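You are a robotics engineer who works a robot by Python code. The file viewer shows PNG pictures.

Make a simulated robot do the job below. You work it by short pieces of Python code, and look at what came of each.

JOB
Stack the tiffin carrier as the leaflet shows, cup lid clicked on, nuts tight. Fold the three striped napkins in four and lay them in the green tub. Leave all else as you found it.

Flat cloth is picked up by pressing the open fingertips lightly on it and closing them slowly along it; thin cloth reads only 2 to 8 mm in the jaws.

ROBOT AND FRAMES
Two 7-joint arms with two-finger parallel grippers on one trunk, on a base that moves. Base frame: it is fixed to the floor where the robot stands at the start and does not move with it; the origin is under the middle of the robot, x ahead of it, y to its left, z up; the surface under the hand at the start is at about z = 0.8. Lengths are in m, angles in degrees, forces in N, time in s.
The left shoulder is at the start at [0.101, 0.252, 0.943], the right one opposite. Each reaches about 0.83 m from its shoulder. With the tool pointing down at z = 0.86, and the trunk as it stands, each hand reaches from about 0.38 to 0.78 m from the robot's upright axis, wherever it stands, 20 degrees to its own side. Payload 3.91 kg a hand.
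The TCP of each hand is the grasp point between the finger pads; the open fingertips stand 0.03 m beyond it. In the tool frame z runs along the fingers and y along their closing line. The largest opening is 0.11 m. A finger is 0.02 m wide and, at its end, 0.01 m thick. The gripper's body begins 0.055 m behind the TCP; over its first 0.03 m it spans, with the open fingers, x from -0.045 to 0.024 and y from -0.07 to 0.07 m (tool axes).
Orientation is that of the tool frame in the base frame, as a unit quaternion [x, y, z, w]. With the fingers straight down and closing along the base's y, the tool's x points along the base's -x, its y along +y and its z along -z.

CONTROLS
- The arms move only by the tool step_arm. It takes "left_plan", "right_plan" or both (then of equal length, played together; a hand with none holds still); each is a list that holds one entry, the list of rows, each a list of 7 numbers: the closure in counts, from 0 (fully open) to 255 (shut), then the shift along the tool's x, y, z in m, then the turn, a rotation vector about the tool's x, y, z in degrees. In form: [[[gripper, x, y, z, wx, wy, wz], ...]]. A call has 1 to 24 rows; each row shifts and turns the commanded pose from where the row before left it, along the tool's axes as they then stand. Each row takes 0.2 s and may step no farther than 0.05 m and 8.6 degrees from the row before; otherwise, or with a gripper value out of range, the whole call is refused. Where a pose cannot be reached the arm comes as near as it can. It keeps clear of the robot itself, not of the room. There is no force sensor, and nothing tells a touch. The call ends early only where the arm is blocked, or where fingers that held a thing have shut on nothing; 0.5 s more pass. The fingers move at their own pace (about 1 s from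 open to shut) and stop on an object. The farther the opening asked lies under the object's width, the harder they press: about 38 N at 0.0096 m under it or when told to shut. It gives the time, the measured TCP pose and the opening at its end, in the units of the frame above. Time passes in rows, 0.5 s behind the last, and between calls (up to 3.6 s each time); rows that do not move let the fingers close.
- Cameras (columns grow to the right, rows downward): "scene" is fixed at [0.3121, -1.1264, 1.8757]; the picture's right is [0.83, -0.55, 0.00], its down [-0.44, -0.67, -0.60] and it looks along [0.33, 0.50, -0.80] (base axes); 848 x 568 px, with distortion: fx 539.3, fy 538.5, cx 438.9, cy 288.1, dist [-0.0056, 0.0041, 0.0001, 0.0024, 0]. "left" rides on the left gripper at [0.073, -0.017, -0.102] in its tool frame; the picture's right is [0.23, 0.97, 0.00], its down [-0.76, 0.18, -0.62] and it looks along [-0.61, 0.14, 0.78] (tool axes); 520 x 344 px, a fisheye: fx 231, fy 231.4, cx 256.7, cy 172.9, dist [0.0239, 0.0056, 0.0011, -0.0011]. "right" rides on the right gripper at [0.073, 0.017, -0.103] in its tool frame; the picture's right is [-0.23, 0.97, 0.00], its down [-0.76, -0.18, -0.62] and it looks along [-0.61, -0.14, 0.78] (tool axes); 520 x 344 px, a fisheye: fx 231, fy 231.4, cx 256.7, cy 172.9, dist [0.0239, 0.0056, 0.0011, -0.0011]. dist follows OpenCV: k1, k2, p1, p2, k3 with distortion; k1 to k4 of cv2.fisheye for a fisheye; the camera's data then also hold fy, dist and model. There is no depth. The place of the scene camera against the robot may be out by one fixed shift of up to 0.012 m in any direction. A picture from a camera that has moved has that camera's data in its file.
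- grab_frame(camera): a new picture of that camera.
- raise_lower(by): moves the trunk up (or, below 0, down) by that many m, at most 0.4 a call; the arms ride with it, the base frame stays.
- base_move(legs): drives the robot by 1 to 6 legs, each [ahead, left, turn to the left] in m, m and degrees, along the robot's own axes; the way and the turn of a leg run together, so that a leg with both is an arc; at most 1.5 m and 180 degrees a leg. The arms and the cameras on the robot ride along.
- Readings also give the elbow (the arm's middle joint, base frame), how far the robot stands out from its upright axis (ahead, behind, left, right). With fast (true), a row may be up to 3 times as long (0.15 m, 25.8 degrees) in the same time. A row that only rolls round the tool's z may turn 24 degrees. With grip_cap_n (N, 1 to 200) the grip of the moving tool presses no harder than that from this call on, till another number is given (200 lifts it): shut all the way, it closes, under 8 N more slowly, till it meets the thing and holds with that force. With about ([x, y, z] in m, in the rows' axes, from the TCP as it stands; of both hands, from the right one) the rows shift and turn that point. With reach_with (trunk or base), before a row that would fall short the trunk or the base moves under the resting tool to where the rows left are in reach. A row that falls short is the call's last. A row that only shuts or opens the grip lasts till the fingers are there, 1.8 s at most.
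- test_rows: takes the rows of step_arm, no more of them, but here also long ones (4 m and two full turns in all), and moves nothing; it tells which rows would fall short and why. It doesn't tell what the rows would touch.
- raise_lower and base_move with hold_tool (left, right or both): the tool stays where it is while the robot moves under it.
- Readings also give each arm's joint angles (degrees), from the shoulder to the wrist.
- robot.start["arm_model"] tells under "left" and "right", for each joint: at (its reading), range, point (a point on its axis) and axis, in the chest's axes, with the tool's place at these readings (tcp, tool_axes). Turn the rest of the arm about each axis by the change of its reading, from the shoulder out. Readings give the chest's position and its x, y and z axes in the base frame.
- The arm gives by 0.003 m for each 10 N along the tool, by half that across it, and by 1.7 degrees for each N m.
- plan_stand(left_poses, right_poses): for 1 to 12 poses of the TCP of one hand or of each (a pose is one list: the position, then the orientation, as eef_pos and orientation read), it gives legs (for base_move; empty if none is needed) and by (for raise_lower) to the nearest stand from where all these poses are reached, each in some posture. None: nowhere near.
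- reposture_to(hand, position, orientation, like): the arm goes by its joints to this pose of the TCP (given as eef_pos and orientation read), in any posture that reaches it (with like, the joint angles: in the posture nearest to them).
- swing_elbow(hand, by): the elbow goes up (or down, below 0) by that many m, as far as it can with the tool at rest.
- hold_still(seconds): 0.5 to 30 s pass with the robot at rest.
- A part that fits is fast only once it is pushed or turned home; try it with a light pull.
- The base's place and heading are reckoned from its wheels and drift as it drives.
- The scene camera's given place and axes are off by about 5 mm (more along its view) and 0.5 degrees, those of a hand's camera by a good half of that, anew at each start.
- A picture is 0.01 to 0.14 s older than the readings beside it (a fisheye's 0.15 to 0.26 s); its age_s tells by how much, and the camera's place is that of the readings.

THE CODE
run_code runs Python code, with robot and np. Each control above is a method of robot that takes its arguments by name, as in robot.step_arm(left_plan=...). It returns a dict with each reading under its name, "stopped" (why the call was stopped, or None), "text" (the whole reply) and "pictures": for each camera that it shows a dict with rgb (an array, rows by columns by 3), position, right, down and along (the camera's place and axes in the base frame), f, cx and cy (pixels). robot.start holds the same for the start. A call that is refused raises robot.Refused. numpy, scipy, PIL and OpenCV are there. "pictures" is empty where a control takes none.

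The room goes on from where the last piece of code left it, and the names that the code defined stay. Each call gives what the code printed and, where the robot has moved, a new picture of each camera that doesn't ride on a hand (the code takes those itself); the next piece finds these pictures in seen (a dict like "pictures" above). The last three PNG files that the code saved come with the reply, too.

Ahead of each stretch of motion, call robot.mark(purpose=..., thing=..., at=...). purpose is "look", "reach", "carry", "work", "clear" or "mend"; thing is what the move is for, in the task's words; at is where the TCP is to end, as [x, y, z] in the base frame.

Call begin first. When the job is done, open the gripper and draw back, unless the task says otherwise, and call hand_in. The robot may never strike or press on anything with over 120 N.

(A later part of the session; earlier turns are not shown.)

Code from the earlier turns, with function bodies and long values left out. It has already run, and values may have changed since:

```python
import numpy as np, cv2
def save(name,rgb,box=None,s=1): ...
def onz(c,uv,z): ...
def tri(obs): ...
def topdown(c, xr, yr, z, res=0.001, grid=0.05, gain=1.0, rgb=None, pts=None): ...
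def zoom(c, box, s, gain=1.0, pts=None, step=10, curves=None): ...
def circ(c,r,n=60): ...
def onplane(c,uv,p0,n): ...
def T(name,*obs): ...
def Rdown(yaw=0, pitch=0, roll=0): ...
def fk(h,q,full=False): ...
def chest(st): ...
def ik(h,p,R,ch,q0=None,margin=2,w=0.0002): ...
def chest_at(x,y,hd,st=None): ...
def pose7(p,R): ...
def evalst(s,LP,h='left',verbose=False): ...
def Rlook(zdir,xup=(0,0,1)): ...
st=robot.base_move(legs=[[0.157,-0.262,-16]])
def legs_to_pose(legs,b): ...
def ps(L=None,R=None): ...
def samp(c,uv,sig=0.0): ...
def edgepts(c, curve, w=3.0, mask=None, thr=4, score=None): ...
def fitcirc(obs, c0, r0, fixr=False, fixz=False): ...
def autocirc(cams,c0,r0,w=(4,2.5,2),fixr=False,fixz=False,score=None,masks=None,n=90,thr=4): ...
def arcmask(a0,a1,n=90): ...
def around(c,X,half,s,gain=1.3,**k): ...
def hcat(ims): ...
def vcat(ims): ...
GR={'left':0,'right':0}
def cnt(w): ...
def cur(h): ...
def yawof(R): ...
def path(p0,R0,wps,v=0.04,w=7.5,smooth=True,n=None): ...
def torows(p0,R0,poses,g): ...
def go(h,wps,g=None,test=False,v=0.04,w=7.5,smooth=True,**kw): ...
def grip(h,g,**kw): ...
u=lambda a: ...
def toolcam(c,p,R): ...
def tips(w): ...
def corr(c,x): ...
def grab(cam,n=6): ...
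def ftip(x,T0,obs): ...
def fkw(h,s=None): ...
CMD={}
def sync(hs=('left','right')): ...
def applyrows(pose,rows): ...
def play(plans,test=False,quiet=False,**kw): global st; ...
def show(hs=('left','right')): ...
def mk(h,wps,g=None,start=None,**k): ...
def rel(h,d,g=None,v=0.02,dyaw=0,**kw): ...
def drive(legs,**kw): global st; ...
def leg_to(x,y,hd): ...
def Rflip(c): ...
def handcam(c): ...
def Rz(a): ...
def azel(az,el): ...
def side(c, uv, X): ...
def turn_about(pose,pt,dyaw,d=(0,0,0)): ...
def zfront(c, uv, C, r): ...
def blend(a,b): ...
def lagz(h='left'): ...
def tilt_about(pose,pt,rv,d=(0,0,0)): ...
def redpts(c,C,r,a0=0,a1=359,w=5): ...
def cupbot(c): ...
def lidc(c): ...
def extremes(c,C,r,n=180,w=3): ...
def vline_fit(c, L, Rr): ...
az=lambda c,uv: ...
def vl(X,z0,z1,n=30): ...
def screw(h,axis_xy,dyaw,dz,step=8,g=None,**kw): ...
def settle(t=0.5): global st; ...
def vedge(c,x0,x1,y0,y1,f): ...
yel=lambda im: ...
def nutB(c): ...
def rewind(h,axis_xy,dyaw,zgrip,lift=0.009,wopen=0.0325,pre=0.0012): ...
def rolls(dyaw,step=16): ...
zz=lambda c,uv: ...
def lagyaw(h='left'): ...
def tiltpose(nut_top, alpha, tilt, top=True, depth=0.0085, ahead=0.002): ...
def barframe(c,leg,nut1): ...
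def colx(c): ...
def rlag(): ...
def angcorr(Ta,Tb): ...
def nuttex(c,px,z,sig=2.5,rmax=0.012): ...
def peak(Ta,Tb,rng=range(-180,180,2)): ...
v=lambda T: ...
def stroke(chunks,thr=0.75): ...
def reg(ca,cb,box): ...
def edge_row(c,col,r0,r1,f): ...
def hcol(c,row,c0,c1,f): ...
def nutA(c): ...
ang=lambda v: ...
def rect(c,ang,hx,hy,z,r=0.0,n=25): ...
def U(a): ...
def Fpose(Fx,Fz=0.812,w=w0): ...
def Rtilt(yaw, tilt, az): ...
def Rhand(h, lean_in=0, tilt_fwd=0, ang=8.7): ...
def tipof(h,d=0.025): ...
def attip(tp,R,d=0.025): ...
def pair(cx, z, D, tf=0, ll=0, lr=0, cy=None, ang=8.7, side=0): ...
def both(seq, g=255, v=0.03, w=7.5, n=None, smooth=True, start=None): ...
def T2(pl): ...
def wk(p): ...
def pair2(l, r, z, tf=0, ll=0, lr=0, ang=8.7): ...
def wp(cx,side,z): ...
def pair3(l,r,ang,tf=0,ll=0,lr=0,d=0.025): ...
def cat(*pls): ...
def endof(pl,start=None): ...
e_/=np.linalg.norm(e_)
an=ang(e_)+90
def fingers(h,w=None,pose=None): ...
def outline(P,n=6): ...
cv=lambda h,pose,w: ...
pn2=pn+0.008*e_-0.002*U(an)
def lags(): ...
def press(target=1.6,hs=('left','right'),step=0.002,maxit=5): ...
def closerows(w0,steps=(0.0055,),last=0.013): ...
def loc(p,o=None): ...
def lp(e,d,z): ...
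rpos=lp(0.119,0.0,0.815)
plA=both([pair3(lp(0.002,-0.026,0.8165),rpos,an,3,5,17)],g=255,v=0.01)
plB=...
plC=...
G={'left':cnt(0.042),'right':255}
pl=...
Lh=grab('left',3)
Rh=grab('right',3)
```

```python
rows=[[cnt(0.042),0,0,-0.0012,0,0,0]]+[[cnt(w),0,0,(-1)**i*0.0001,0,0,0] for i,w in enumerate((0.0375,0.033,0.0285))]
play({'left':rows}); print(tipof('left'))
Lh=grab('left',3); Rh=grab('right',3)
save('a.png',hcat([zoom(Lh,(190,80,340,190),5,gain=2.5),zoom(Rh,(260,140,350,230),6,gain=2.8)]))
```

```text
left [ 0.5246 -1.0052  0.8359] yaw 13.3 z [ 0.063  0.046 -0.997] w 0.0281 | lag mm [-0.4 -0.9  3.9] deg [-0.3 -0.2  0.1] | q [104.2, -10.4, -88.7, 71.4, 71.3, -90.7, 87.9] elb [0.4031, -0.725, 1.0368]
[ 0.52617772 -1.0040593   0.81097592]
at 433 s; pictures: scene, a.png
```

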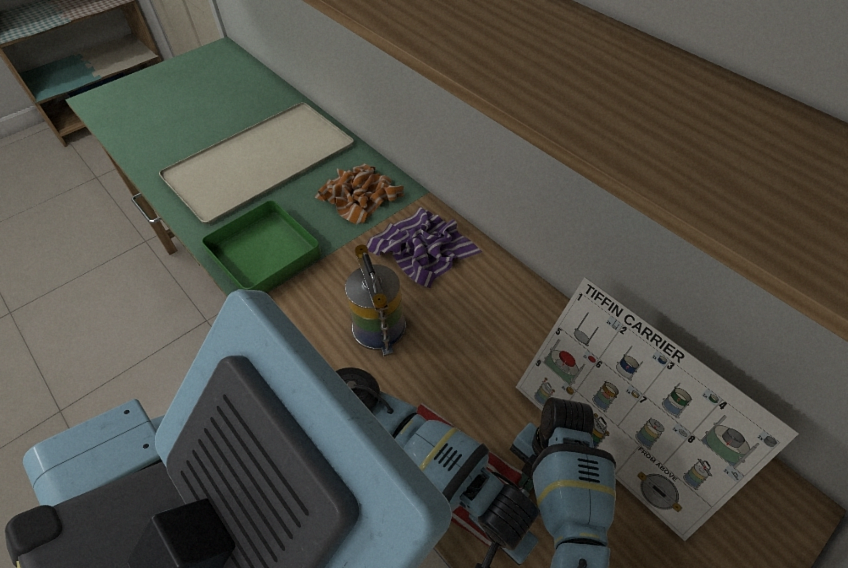

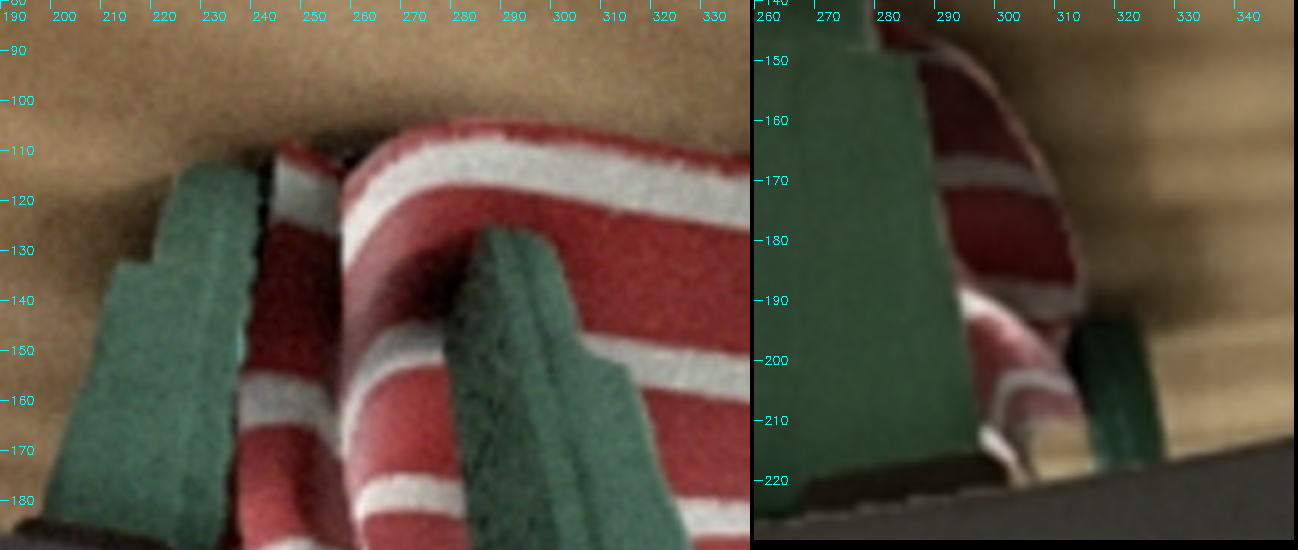

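```python
rows=[[cnt(w),0,0,(-1)**i*0.0001,0,0,0] for i,w in enumerate((0.024,0.0195,0.015))]+[[255,0,0,-0.0005,0,0,0],[255,0,0,-0.0005,0,0,0],[255,0,0,0,0,0,0]]
play({'left':rows})
pl=both([pair3(lp(0.008,-0.023,0.855),lp(0.119,-0.005,0.855),an,2,6,15)],g=255,v=0.012)
play(pl); settle(0.5)
Lh=grab('left',3); Rh=grab('right',3)
save('a.png',hcat([zoom(Lh,(170,50,380,210),3.8,gain=2.2),zoom(Rh,(150,60,360,230),3.8,gain=2.2)]))
```

```text
left [ 0.5245 -1.0051  0.8363] yaw 13.3 z [ 0.062  0.052 -0.997] w 0.0091 | lag mm [-0.4 -0.7  3.4] deg [ 0.1 -0.2  0.1] | q [104.3, -10.6, -88.8, 71.3, 71.2, -91.0, 87.9] elb [0.403, -0.7261, 1.0381]
left [ 0.52   -1.0056  0.8804] yaw 13.1 z [ 0.09   0.055 -0.994] w 0.0091 | lag mm [-0.3 -0.2  0.6] deg [-0.2  0.2  0. ] | q [108.4, -10.0, -86.8, 75.4, 73.5, -94.2, 90.5] elb [0.409, -0.7219, 1.063]
right [ 0.6334 -0.9615  0.8785] yaw -166.2 z [-0.26  -0.029 -0.965] w 0.0019 | lag mm [ 0.4 -1.3 -0.6] deg [-0.1  0.   0. ] | q [114.5, 14.1, -93.2, 60.7, 99.8, -94.7, -139.6] elb [0.4789, -1.186, 1.092]
at 437 s; pictures: scene, a.png
```

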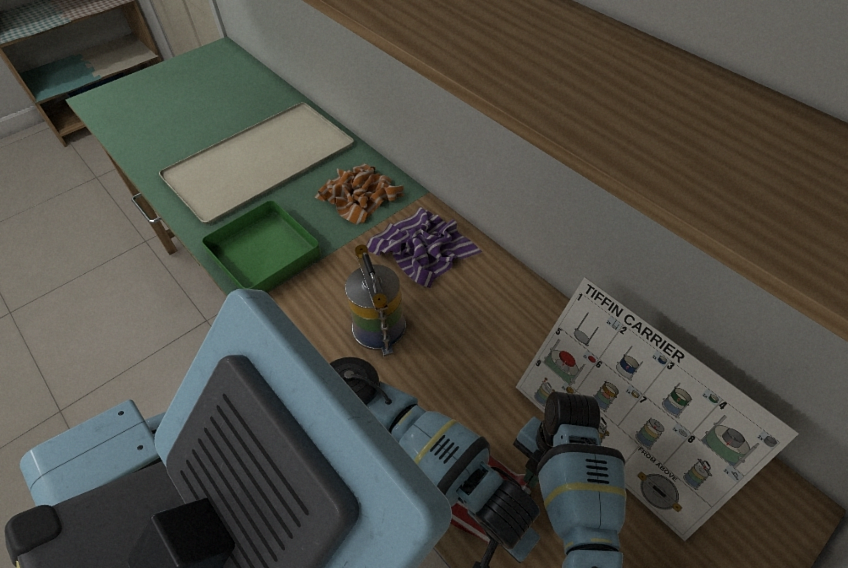

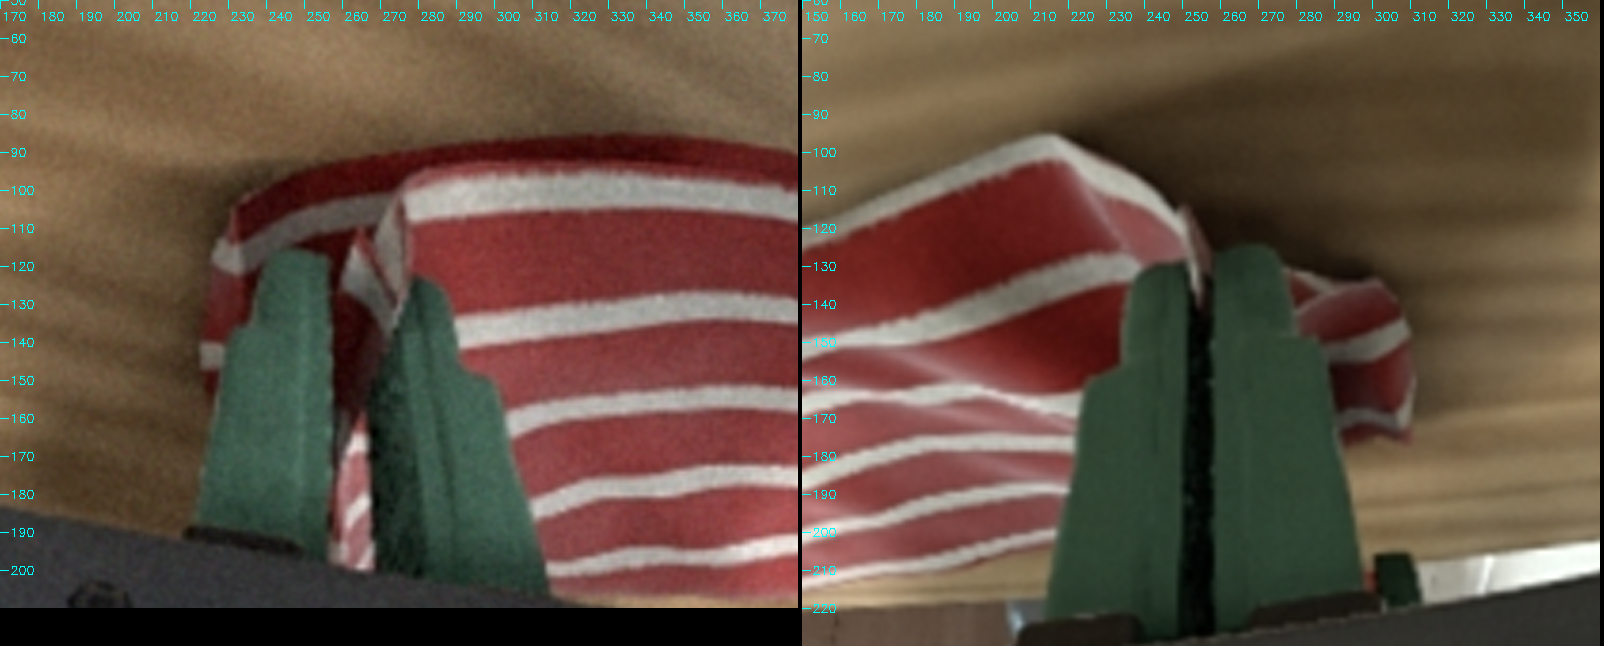

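```python
ce=onz(Rh,(38,186),0.806) ; print('rough',ce)
Sh=grab('scene',4)
save('b.png',hcat([zoom(Rh,(0,100,200,240),4,gain=2.2),zoom(Lh,(380,90,520,230),4,gain=2.2)]))
```

```text
rough [ 0.50925293 -0.62533482  0.806     ]
at 437 s; pictures: b.png
```

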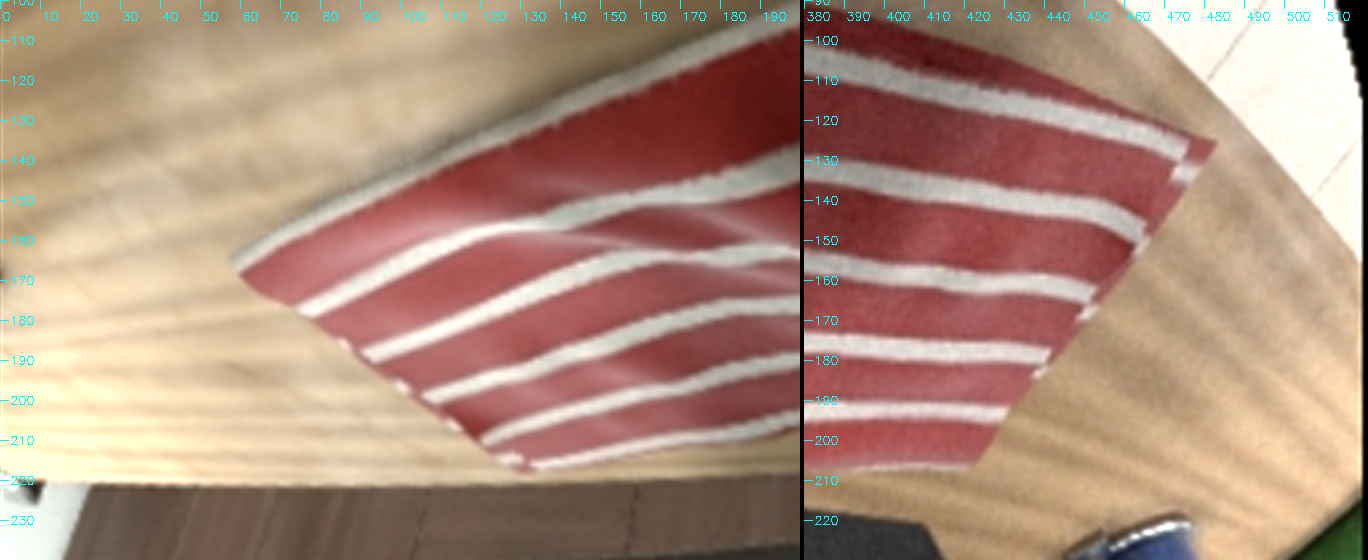

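```python
import inspect
show()
Lh=grab('left');Rh=grab('right');Sh=grab('scene')
save('a.png',hcat([Lh['rgb'],Rh['rgb']]))
save('b.png',Sh['rgb'])
```

```text
left [ 0.52   -1.0055  0.88  ] yaw 13.1 z [ 0.088  0.054 -0.995] w 0.0091 | lag mm [-0.3 -0.1  0.2] deg [-0.2  0.3  0. ] | q [108.4, -10.0, -86.8, 75.4, 73.4, -94.2, 90.5] elb [0.409, -0.7219, 1.063]
right [ 0.6333 -0.9614  0.8787] yaw -166.2 z [-0.26  -0.029 -0.965] w 0.0019 | lag mm [ 0.3 -1.2 -0.4] deg [-0.1  0.   0. ] | q [114.5, 14.1, -93.2, 60.7, 99.8, -94.7, -139.6] elb [0.4789, -1.186, 1.092]
at 437 s; pictures: a.png, b.png
```

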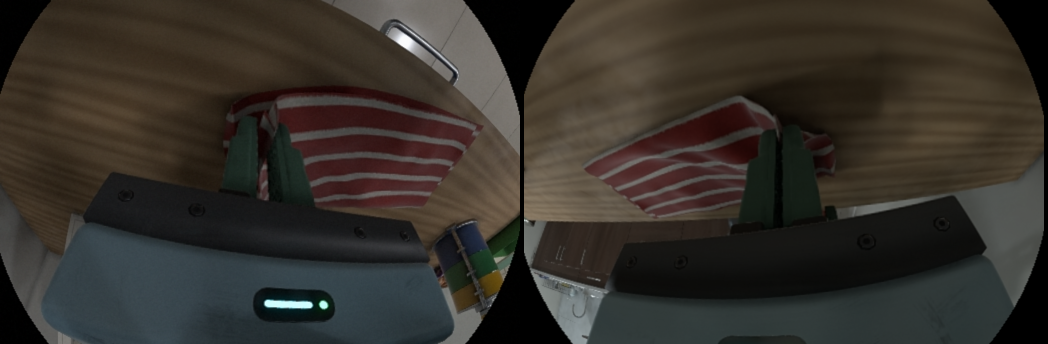

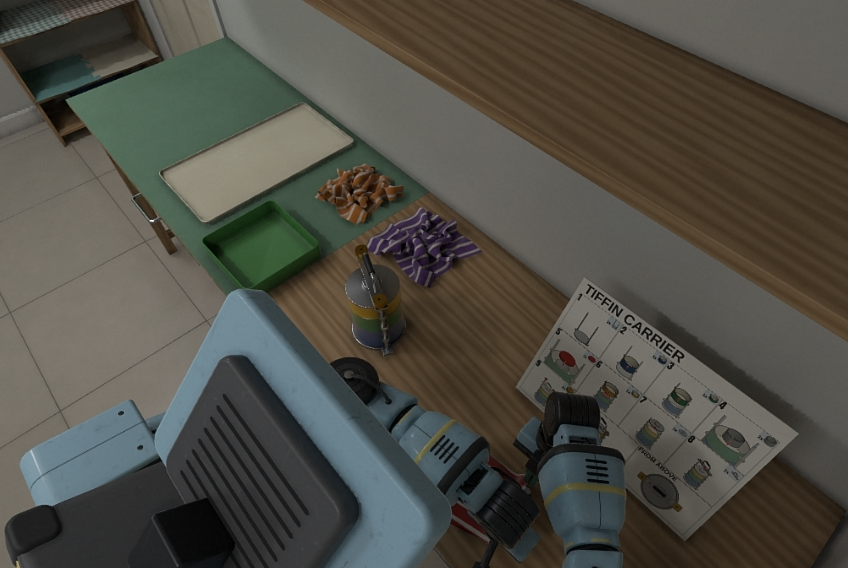

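```python
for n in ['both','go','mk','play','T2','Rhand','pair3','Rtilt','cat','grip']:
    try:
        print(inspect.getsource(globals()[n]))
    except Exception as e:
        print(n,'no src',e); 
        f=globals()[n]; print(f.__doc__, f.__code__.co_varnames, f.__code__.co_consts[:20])
print(GR, {h:(CMD[h][0].round(4)) for h in CMD})
print(st.keys())
save('a.png',zoom(Lh,(200,60,500,230),3,gain=1.6))
save('b.png',zoom(Rh,(40,70,340,240),3,gain=1.8))
```

```text
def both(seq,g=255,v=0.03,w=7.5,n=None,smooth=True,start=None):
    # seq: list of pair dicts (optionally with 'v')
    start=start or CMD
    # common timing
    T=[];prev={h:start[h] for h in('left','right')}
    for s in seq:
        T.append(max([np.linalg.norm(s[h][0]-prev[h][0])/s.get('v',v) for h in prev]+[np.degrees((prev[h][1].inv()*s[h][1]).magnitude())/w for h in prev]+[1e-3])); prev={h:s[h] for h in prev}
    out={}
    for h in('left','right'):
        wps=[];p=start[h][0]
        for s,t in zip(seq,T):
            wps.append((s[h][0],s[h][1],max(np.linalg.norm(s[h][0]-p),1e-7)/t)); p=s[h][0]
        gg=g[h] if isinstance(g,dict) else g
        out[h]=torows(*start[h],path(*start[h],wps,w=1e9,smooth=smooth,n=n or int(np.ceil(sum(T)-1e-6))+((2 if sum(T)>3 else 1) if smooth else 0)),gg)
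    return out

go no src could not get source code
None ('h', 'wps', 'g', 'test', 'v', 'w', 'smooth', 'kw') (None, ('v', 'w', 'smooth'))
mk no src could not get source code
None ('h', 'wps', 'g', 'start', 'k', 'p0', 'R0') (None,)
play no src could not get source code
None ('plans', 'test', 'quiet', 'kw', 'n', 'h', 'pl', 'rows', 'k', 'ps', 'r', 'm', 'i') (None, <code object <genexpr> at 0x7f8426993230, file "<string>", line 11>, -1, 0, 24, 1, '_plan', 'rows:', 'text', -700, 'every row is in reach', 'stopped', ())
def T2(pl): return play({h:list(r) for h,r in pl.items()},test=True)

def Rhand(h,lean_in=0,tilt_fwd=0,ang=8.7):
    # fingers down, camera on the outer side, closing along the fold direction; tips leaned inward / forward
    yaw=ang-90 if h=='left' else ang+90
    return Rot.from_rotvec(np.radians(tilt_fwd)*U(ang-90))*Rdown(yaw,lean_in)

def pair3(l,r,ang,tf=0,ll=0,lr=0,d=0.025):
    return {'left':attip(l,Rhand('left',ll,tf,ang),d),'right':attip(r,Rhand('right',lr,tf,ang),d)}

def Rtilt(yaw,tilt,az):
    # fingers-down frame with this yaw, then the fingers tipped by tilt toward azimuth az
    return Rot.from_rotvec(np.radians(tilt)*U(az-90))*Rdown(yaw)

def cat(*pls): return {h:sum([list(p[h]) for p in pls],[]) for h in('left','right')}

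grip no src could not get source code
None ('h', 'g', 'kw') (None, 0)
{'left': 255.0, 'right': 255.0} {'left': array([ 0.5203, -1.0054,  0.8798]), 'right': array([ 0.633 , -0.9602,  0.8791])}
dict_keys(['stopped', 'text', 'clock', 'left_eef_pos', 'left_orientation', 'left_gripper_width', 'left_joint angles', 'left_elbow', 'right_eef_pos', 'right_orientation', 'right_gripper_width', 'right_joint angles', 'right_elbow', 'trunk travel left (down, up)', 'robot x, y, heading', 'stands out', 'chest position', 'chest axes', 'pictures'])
at 437 s; pictures: a.png, b.png
```

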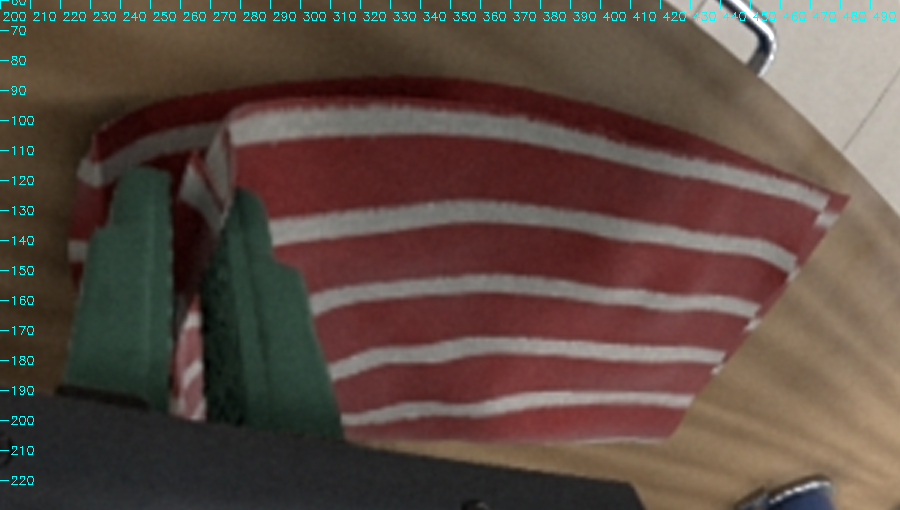

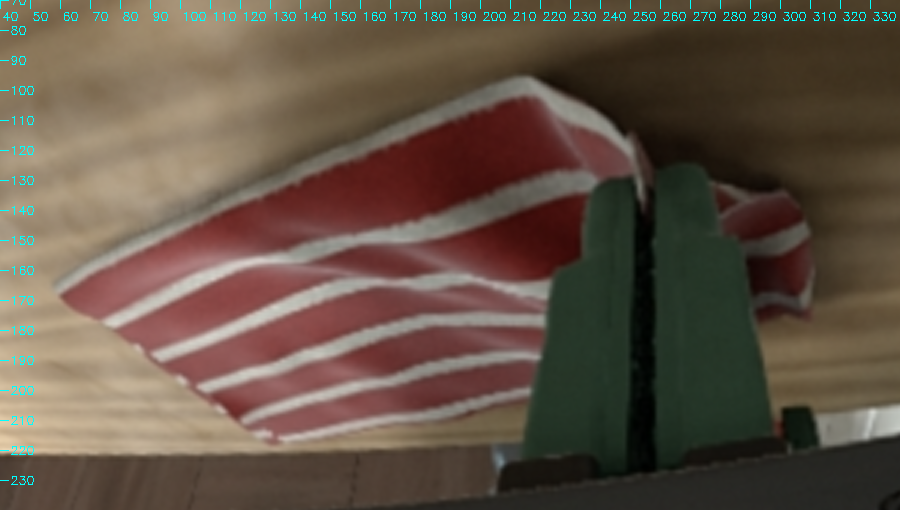

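```python
A=T('crease left',(Lh,(422.5,205.5)),(Rh,(57.5,165.5)))
print(onz(Lh,(422.5,205.5),0.803),onz(Rh,(57.5,165.5),0.803))
B=T('near left',(Lh,(481,126)),(Rh,(131,217)))
print(onz(Lh,(481,126),0.802),onz(Rh,(131,217),0.802))
print(wk(np.array(A)),wk(np.array(B)),wk(tipof('right')),wk(tipof('left')))
save('a.png',hcat([topdown(Lh,(0.38,0.72),(-1.08,-0.62),0.803,gain=1.6),topdown(Rh,(0.38,0.72),(-1.08,-0.62),0.803,gain=1.8)]))
print(st['robot x, y, heading'],st['stands out'],st['chest position'],st['trunk travel left (down, up)'])
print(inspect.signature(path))
```

```text
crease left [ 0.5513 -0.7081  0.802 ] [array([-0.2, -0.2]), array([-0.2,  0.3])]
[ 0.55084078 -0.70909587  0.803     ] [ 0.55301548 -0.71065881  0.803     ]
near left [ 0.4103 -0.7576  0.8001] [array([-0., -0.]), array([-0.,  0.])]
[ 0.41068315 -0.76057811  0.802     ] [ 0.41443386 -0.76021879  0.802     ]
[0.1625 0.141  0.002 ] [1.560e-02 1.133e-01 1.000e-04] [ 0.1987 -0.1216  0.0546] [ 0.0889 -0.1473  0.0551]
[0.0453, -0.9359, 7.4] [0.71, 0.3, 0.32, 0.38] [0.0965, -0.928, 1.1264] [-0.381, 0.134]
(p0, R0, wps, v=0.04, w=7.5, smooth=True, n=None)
at 437 s; pictures: a.png
```

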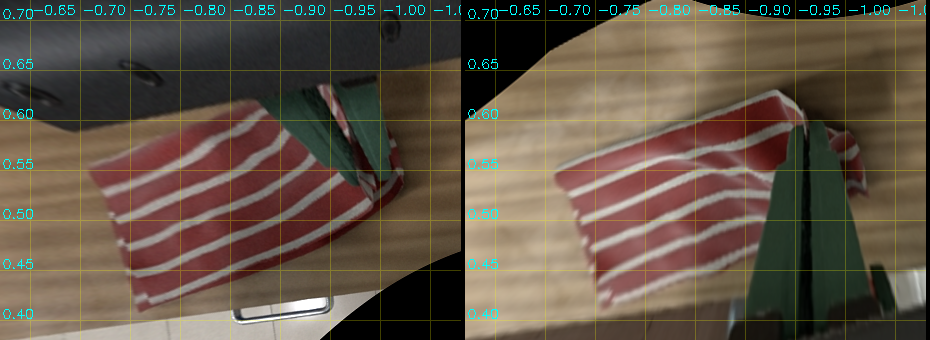

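```python
A=np.array([0.5517,-0.7088,0.802])
eC=U(109.3); nC=U(19.3)
Pl=A-0.017*eC-0.010*nC
RL=Rdown(19.3)
tL=tipof('left'); tR=tipof('right'); RR=CMD['right'][1]; RL0=CMD['left'][1]
def P(p,z): return np.array([p[0],p[1],z])
tR2=P(tR+0.004*eC,0.835)
s1={'left':attip(tL+[0,0,0.006],RL0),'right':attip(tR,RR),'v':0.003}
s2={'left':attip(P(tL+[-0.012,0.03,0],0.895),RL0),'right':attip(tR+[0,0,-0.003],RR),'v':0.03}
s3={'left':attip(P((0.495,-0.86),0.885),Rdown(16)),'right':attip((tR+tR2)/2,RR),'v':0.045}
s4={'left':attip(P(Pl,0.84),RL),'right':attip(tR2,RR),'v':0.04}
g={'left':cnt(0.042),'right':255}
p1=both([s1],g=g,smooth=False,n=2)
p2=both([s2,s3,s4],g=g,start=endof(p1))
pl=cat(p1,p2)
print(len(pl['left']),T2(pl))
robot.mark(purpose='reach',thing='red striped napkin, left end of its crease',at=list(map(float,s4['left'][0])))
play(pl); settle(); show()
Lh=grab('left');Rh=grab('right')
save('a.png',hcat([Lh['rgb'],Rh['rgb']]))
save('b.png',hcat([topdown(Lh,(0.38,0.72),(-1.08,-0.62),0.803,gain=1.6),topdown(Rh,(0.38,0.72),(-1.08,-0.62),0.803,gain=1.8)]))
```

```text
12 rows: every row is in reach
12 True
left [ 0.5471 -0.7278  0.8648] yaw 19.5 z [-0.     0.002 -1.   ] w 0.0422 | lag mm [-0.8  0.3 -0.2] deg [0.1 0.  0.2] | q [104.5, 31.9, -81.5, 96.4, 78.3, -92.4, 75.5] elb [0.3511, -0.49, 1.0481]
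right [ 0.6326 -0.9589  0.859 ] yaw -166.2 z [-0.26  -0.029 -0.965] w 0.0019 | lag mm [ 0.6 -1.2 -0.1] deg [-0.1  0.   0. ] | q [113.6, 13.3, -95.2, 59.7, 100.1, -92.5, -140.1] elb [0.4789, -1.181, 1.085]
left [ 0.5469 -0.7283  0.8652] yaw 19.5 z [-0.     0.002 -1.   ] w 0.0422 | lag mm [-1.  -0.2  0.2] deg [0.1 0.  0.2] | q [104.6, 31.9, -81.5, 96.4, 78.3, -92.4, 75.6] elb [0.3519, -0.49, 1.0491]
right [ 0.6326 -0.9588  0.8591] yaw -166.2 z [-0.26  -0.029 -0.965] w 0.0019 | lag mm [ 0.6 -1.1 -0. ] deg [-0.1  0.   0. ] | q [113.6, 13.3, -95.1, 59.7, 100.1, -92.5, -140.1] elb [0.4789, -1.181, 1.085]
at 440 s; pictures: scene, a.png, b.png
```

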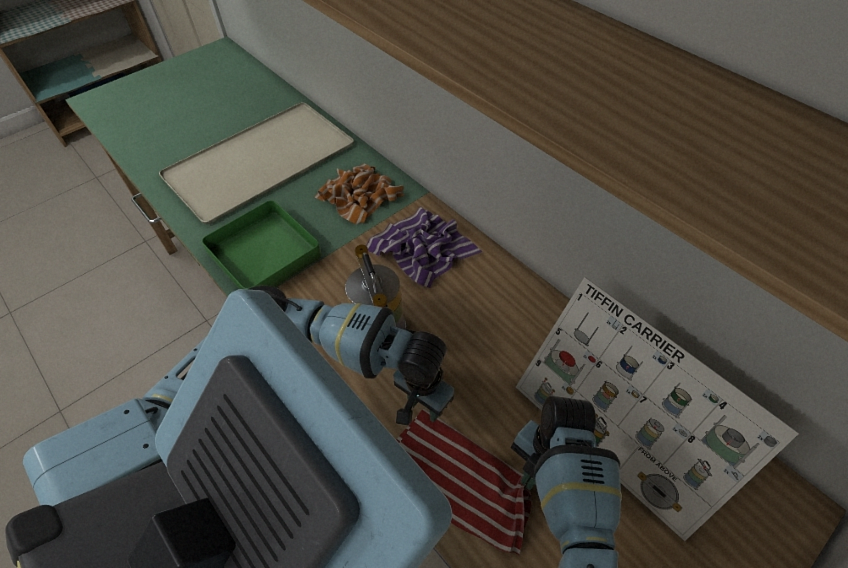

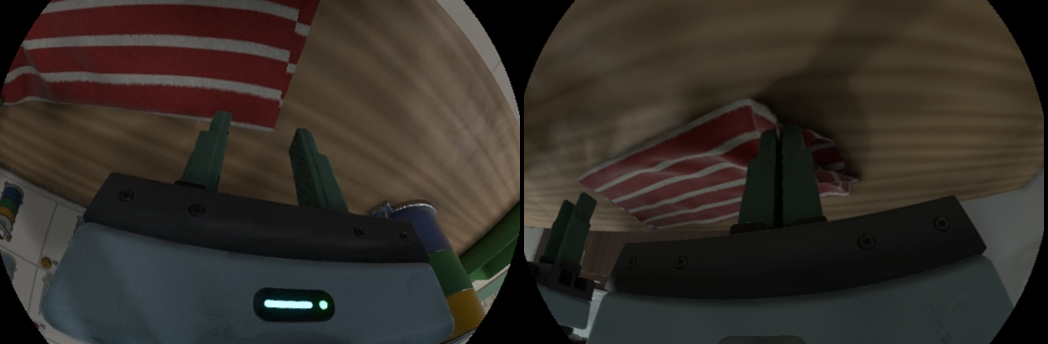

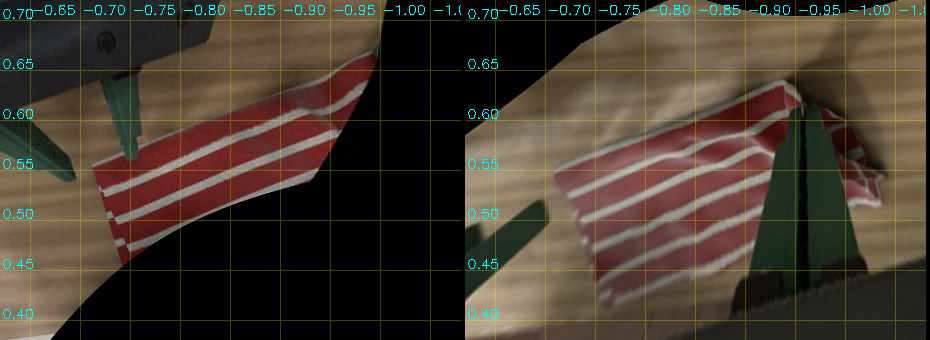

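```python
A1=onz(Lh,(274.5,131.5),0.802); print(A1, (A1-Pl)@eC,(A1-Pl)@nC)
Pl=A1-0.017*eC-0.009*nC
try:
    f=fingers('left',0.042,attip(P(Pl,0.806),RL)); print(type(f),len(f),np.array(f[0]).shape)
    save('a.png',zoom(Lh,(170,40,350,200),4,gain=1.6,curves=f))
except Exception as e:
    print(e)
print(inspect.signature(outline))
```

```text
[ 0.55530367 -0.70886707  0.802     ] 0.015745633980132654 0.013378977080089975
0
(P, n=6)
at 440 s; pictures: none, as the robot has not moved
```

```python
Pl=(A1+A)/2*[1,1,1]-0.017*eC-0.009*nC+0.001*nC
print(Pl)
robot.mark(purpose='reach',thing='red striped napkin, left end of its crease',at=list(map(float,attip(P(Pl,0.807),RL)[0])))
go('left',[attip(P(Pl,0.816),RL),attip(P(Pl,0.8065),RL)+(0.006,)],cnt(0.042),v=0.02); settle(); show(('left',))
Lh=grab('left');Rh=grab('right')
save('a.png',hcat([zoom(Lh,(170,40,350,200),3,gain=1.6),zoom(Rh,(10,110,190,270),3,gain=1.8)]))
```

```text
[ 0.55157017 -0.72752227  0.802     ]
left [ 0.551  -0.728   0.8367] yaw 19.5 z [ 0.004 -0.001 -1.   ] w 0.0418 | lag mm [-0.6 -0.5  5.2] deg [-0.1 -0.2  0.2] | q [101.9, 31.2, -82.3, 94.1, 75.7, -89.7, 74.1] elb [0.35, -0.4939, 1.0338]
left [ 0.551  -0.7279  0.8366] yaw 19.3 z [ 0.005 -0.005 -1.   ] w 0.0418 | lag mm [-0.6 -0.4  5.1] deg [-0.3 -0.3  0. ] | q [101.8, 31.3, -82.3, 94.2, 75.7, -89.5, 74.1] elb [0.35, -0.4931, 1.0341]
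at 442 s; pictures: scene, a.png
```

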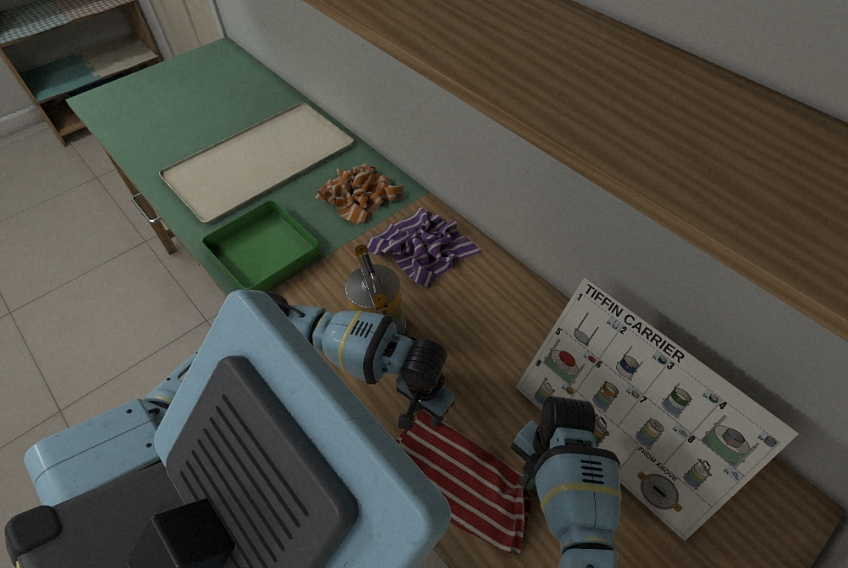

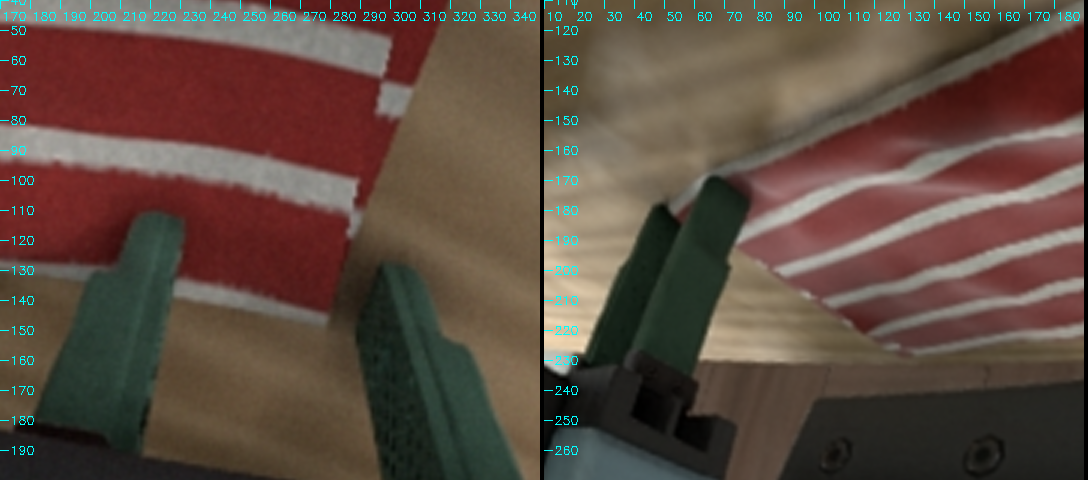

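```python
robot.mark(purpose='work',thing='red striped napkin, pinch the crease end',at=list(map(float,attip(P(Pl,0.84),RL)[0])))
rows=[[cnt(w),0,0,-0.0003,0,0,0] for w in (0.034,0.026,0.018)]+[[255,0,0,-0.0002,0,0,0]]*4+[[255,0,0,-0.008,0,0,0],[255,0,0,-0.012,0,0,0],[255,0,0,-0.008,0,0,0]]
play({'left':rows}); settle(); show(('left',))
Lh=grab('left');Rh=grab('right')
save('a.png',hcat([zoom(Lh,(170,40,350,200),3,gain=1.6),zoom(Rh,(10,110,190,270),3,gain=1.8)]))
```

```text
left [ 0.5512 -0.728   0.8617] yaw 19.3 z [-0.002 -0.002 -1.   ] w 0.003 | lag mm [-0.4 -0.5  0.5] deg [-0.1  0.1  0. ] | q [103.7, 31.4, -80.6, 95.1, 77.7, -92.6, 74.5] elb [0.352, -0.4921, 1.0439]
left [ 0.5511 -0.7278  0.8613] yaw 19.3 z [-0.004 -0.001 -1.   ] w 0.003 | lag mm [-0.5 -0.3  0.1] deg [-0.   0.2  0. ] | q [103.7, 31.4, -80.7, 95.1, 77.7, -92.6, 74.4] elb [0.352, -0.4921, 1.0439]
at 451 s; pictures: scene, a.png
```

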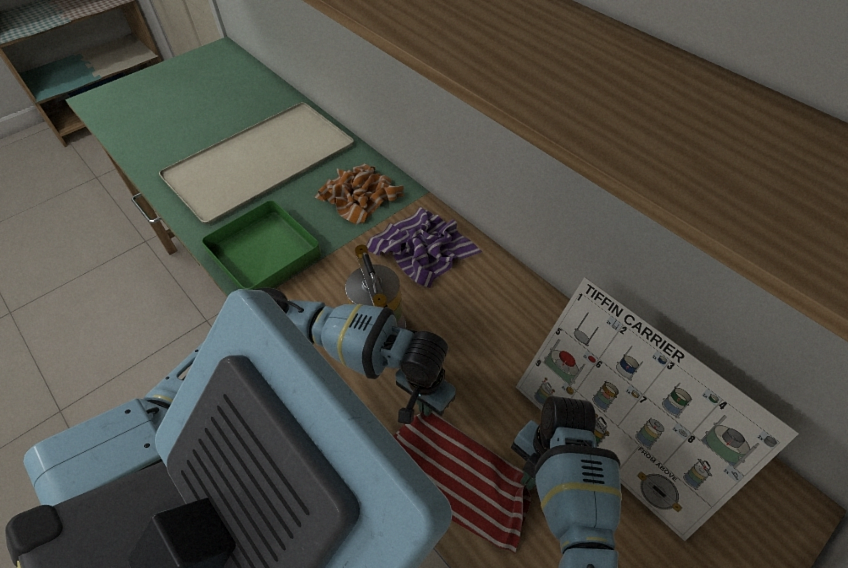

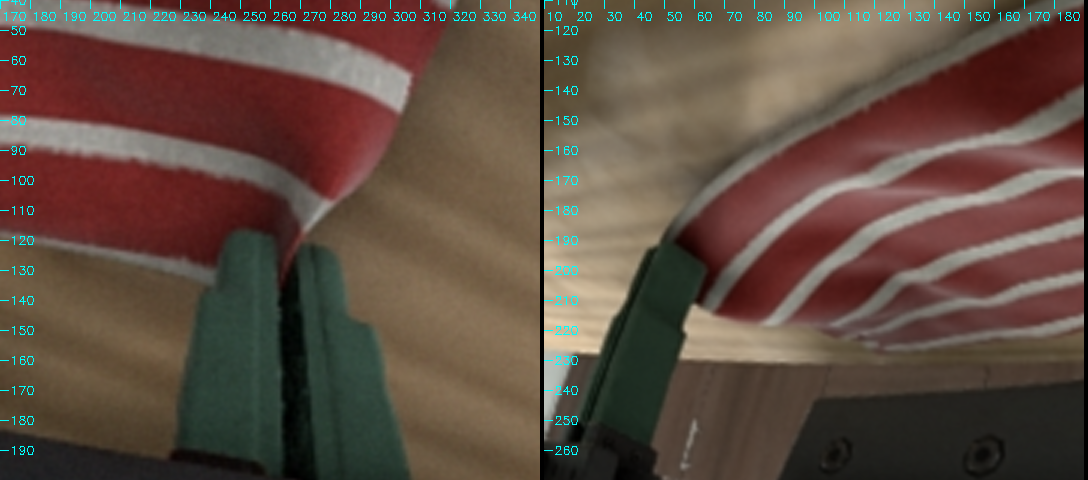

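```python
def pairA(cx,side,z,a,D,tl=(0,0),tr=(15,90),zr=None):
    # a: azimuth from the right hand to the left; tl/tr = (tilt, azimuth relative to a)
    m=wp(cx,side,z); e=U(a)
    l=m+e*D/2; r=m-e*D/2
    if zr is not None: r[2]=l[2]+zr-z
    return {'left':attip(l,Rtilt(a-90,tl[0],a+tl[1])),'right':attip(r,Rtilt(a+90,tr[0],a+tr[1]))}
print(wp(0,0,0.1), wk(tipof('left')),wk(tipof('right')))
D=0.246
cm=-0.010+D/2
seqA=[pairA(0.175,0.0,0.10,107,D),
      pairA(0.165,0.02,0.175,95,D,tl=(3,-30)),
      pairA(0.145,0.06,0.19,55,D,tl=(6,-30)),
      pairA(cm+0.005,0.095,0.185,15,D,tl=(10,-30)),
      pairA(cm,0.10,0.18,8.7,D,tl=(10,-30))]
seqB=[pairA(cm,0.085,0.15,8.7,D,tl=(10,-30)),
      pairA(cm,0.03,0.10,8.7,D,tl=(10,-30)),
      pairA(cm,-0.02,0.05,8.7,D,tl=(10,-30)),
      pairA(cm,-0.05,0.024,8.7,D,tl=(10,-30))]
pA=both(seqA,v=0.035); pB=both(seqB,v=0.025,start=endof(pA))
print(len(pA['left']),len(pB['left']))
print(T2(pA))
```

```text
[ 0.412 -0.872  0.9  ] [0.1592 0.1215 0.0363] [ 0.1986 -0.1189  0.0349]
18 11
18 rows: every row is in reach
True
at 451 s; pictures: scene
```

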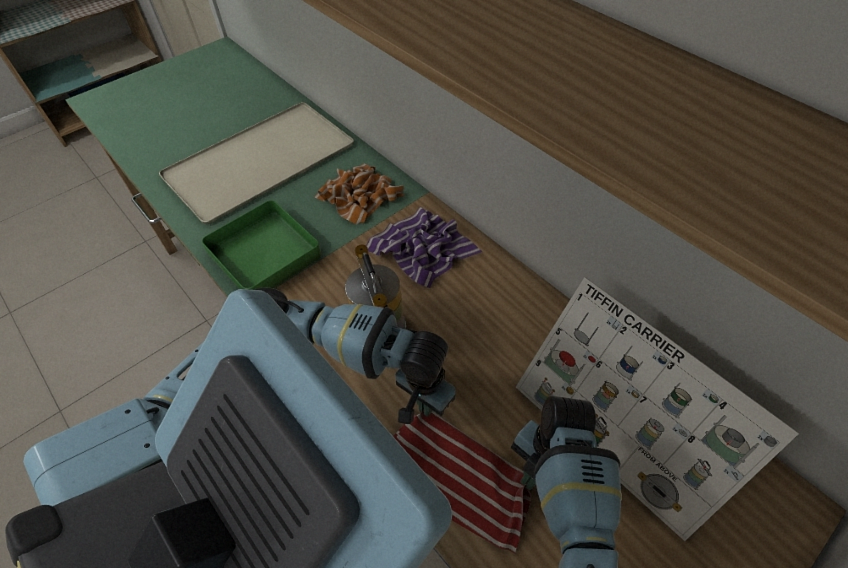

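```python
print(T2(both(seqA+seqB,n=24,smooth=False)))
robot.mark(purpose='carry',thing='red striped napkin, folded in half, turned for the second fold',at=list(map(float,seqB[-1]['left'][0])))
play(pA); settle(1.0); show()
Lh=grab('left');Rh=grab('right')
save('a.png',hcat([np.clip(Lh['rgb']*1.4,0,255).astype(np.uint8),np.clip(Rh['rgb']*1.6,0,255).astype(np.uint8)]))
```

```text
24 rows: every row is in reach
True
left [ 0.625  -0.7362  1.0047] yaw -81.6 z [ 0.165 -0.065 -0.984] w 0.003 | lag mm [-1.1 -0.3  0.1] deg [-0.1 -0.2  0.1] | q [120.2, 26.6, -79.4, 83.0, 85.4, -92.5, -32.5] elb [0.3749, -0.515, 1.1311]
right [ 0.3884 -0.7821  1.0038] yaw 98.8 z [-0.038  0.257 -0.966] w 0.0019 | lag mm [ 0.4 -1.  -0.3] deg [ 0.1 -0.1  0.1] | q [137.3, 4.4, -94.6, 106.6, 104.7, -67.0, 9.3] elb [0.4601, -1.131, 1.2211]
left [ 0.625  -0.7361  1.0047] yaw -81.6 z [ 0.165 -0.065 -0.984] w 0.003 | lag mm [-1.1 -0.2  0.1] deg [-0.1 -0.2  0.1] | q [120.2, 26.6, -79.4, 83.0, 85.4, -92.5, -32.4] elb [0.3749, -0.515, 1.1311]
right [ 0.3883 -0.7821  1.0038] yaw 99.0 z [-0.039  0.257 -0.966] w 0.0019 | lag mm [ 0.3 -1.  -0.3] deg [ 0.1 -0.1  0.3] | q [137.3, 4.4, -94.5, 106.6, 104.7, -67.0, 9.2] elb [0.4601, -1.131, 1.2211]
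at 456 s; pictures: scene, a.png
```

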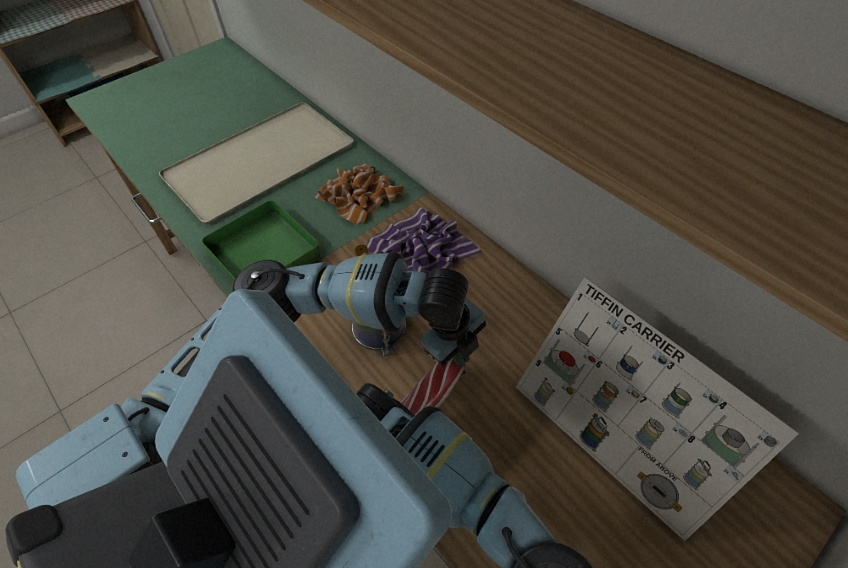

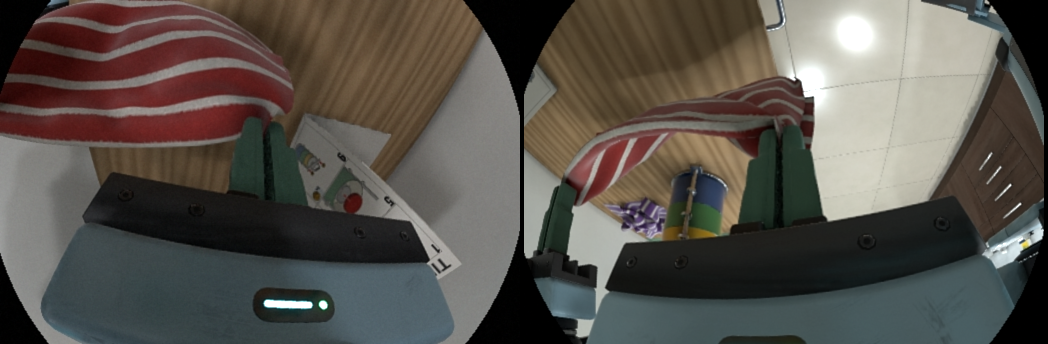

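```python
tl,tr=tipof('left'),tipof('right')
cur_=[]
for sag in (0.0,0.02,0.04,0.06):
    t=np.linspace(0,1,15)[:,None]
    c=tl*(1-t)+tr*t; c[:,2]-=sag*4*(t*(1-t))[:,0]
    cur_.append(c)
save('a.png',zoom(Rh,(20,50,320,230),3,gain=1.6,curves=cur_))
save('b.png',zoom(Lh,(0,0,320,200),3,gain=1.4,curves=cur_))
save('c.png',zoom(seen['scene'],(360,300,520,450),5,gain=1.4))
```

```text
at 456 s; pictures: a.png, b.png, c.png
```

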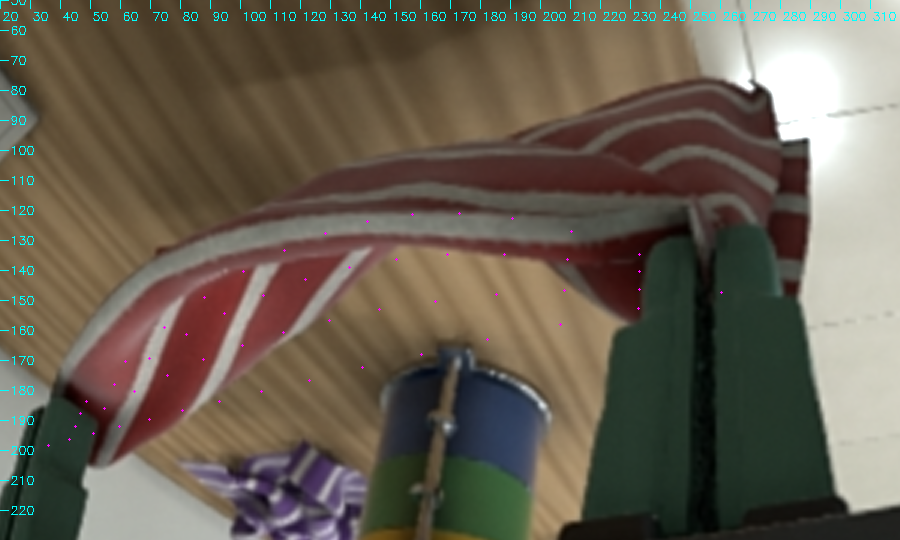

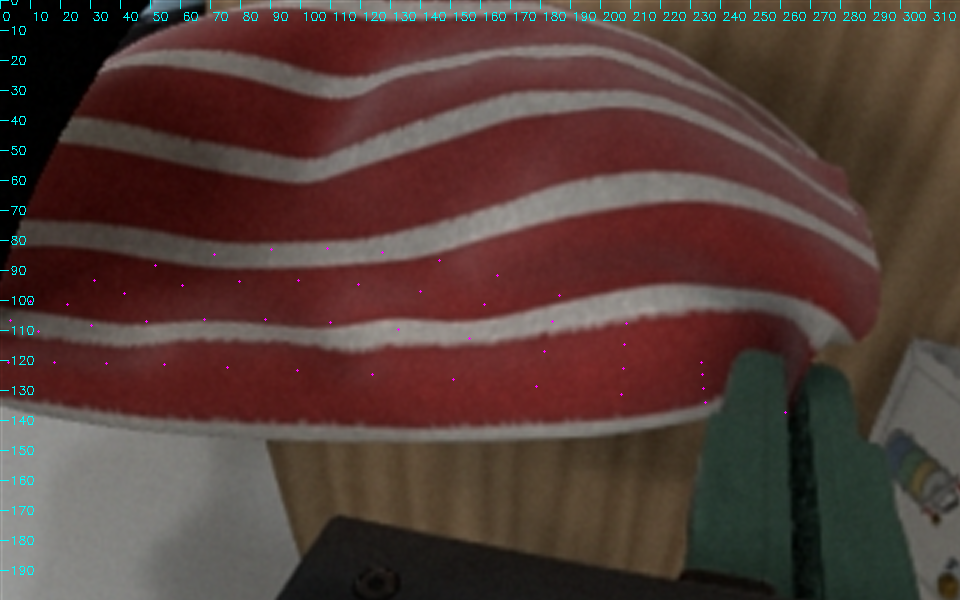

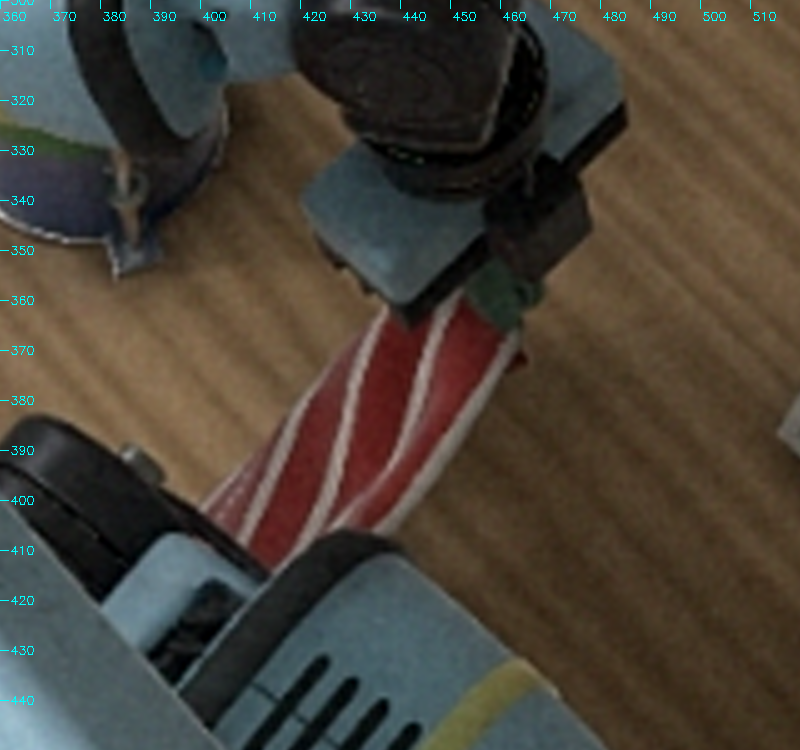

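```python
D=0.250; cm=-0.011+D/2
seqB=[pairA(cm,0.08,0.14,8.7,D,tl=(10,-30)),
      pairA(cm,0.03,0.09,8.7,D,tl=(10,-30)),
      pairA(cm,-0.02,0.045,8.7,D,tl=(10,-30)),
      pairA(cm,-0.055,0.024,8.7,D,tl=(10,-30))]
pB=both(seqB,v=0.022)
if T2(pB):
    play(pB); settle(0.6); show()
Lh=grab('left');Rh=grab('right')
def br(c,g): return np.clip(c['rgb']*g,0,255).astype(np.uint8)
save('a.png',hcat([br(Lh,1.4),br(Rh,1.6)]))
save('b.png',hcat([topdown(Lh,(0.32,0.72),(-1.0,-0.65),0.803,gain=1.6),topdown(Rh,(0.32,0.72),(-1.0,-0.65),0.803,gain=1.8)]))
```

```text
13 rows: every row is in reach
left [ 0.6518 -0.8879  0.8486] yaw -81.5 z [ 0.163 -0.066 -0.984] w 0.003 | lag mm [-0.7  0.7 -0. ] deg [-0.2 -0.1  0.2] | q [107.7, 2.2, -86.8, 61.7, 74.1, -78.6, -28.2] elb [0.4101, -0.6511, 1.056]
right [ 0.4105 -0.9351  0.8483] yaw 98.9 z [-0.039  0.26  -0.965] w 0.0019 | lag mm [ 0.1 -0.7  0.2] deg [ 0.3 -0.1  0.2] | q [126.2, 27.8, -114.8, 126.3, 80.5, -53.9, 7.8] elb [0.466, -1.2669, 1.145]
left [ 0.6519 -0.8883  0.8484] yaw -81.5 z [ 0.161 -0.067 -0.985] w 0.003 | lag mm [-0.6  0.3 -0.2] deg [-0.2  0.1  0.2] | q [107.6, 2.2, -86.8, 61.6, 74.1, -78.6, -28.3] elb [0.4099, -0.6521, 1.0558]
right [ 0.4105 -0.9355  0.8482] yaw 98.9 z [-0.039  0.26  -0.965] w 0.0019 | lag mm [ 0.1 -1.1  0.1] deg [ 0.3 -0.1  0.2] | q [126.1, 27.9, -114.8, 126.3, 80.5, -53.9, 7.8] elb [0.4661, -1.2681, 1.1451]
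at 460 s; pictures: scene, a.png, b.png
```

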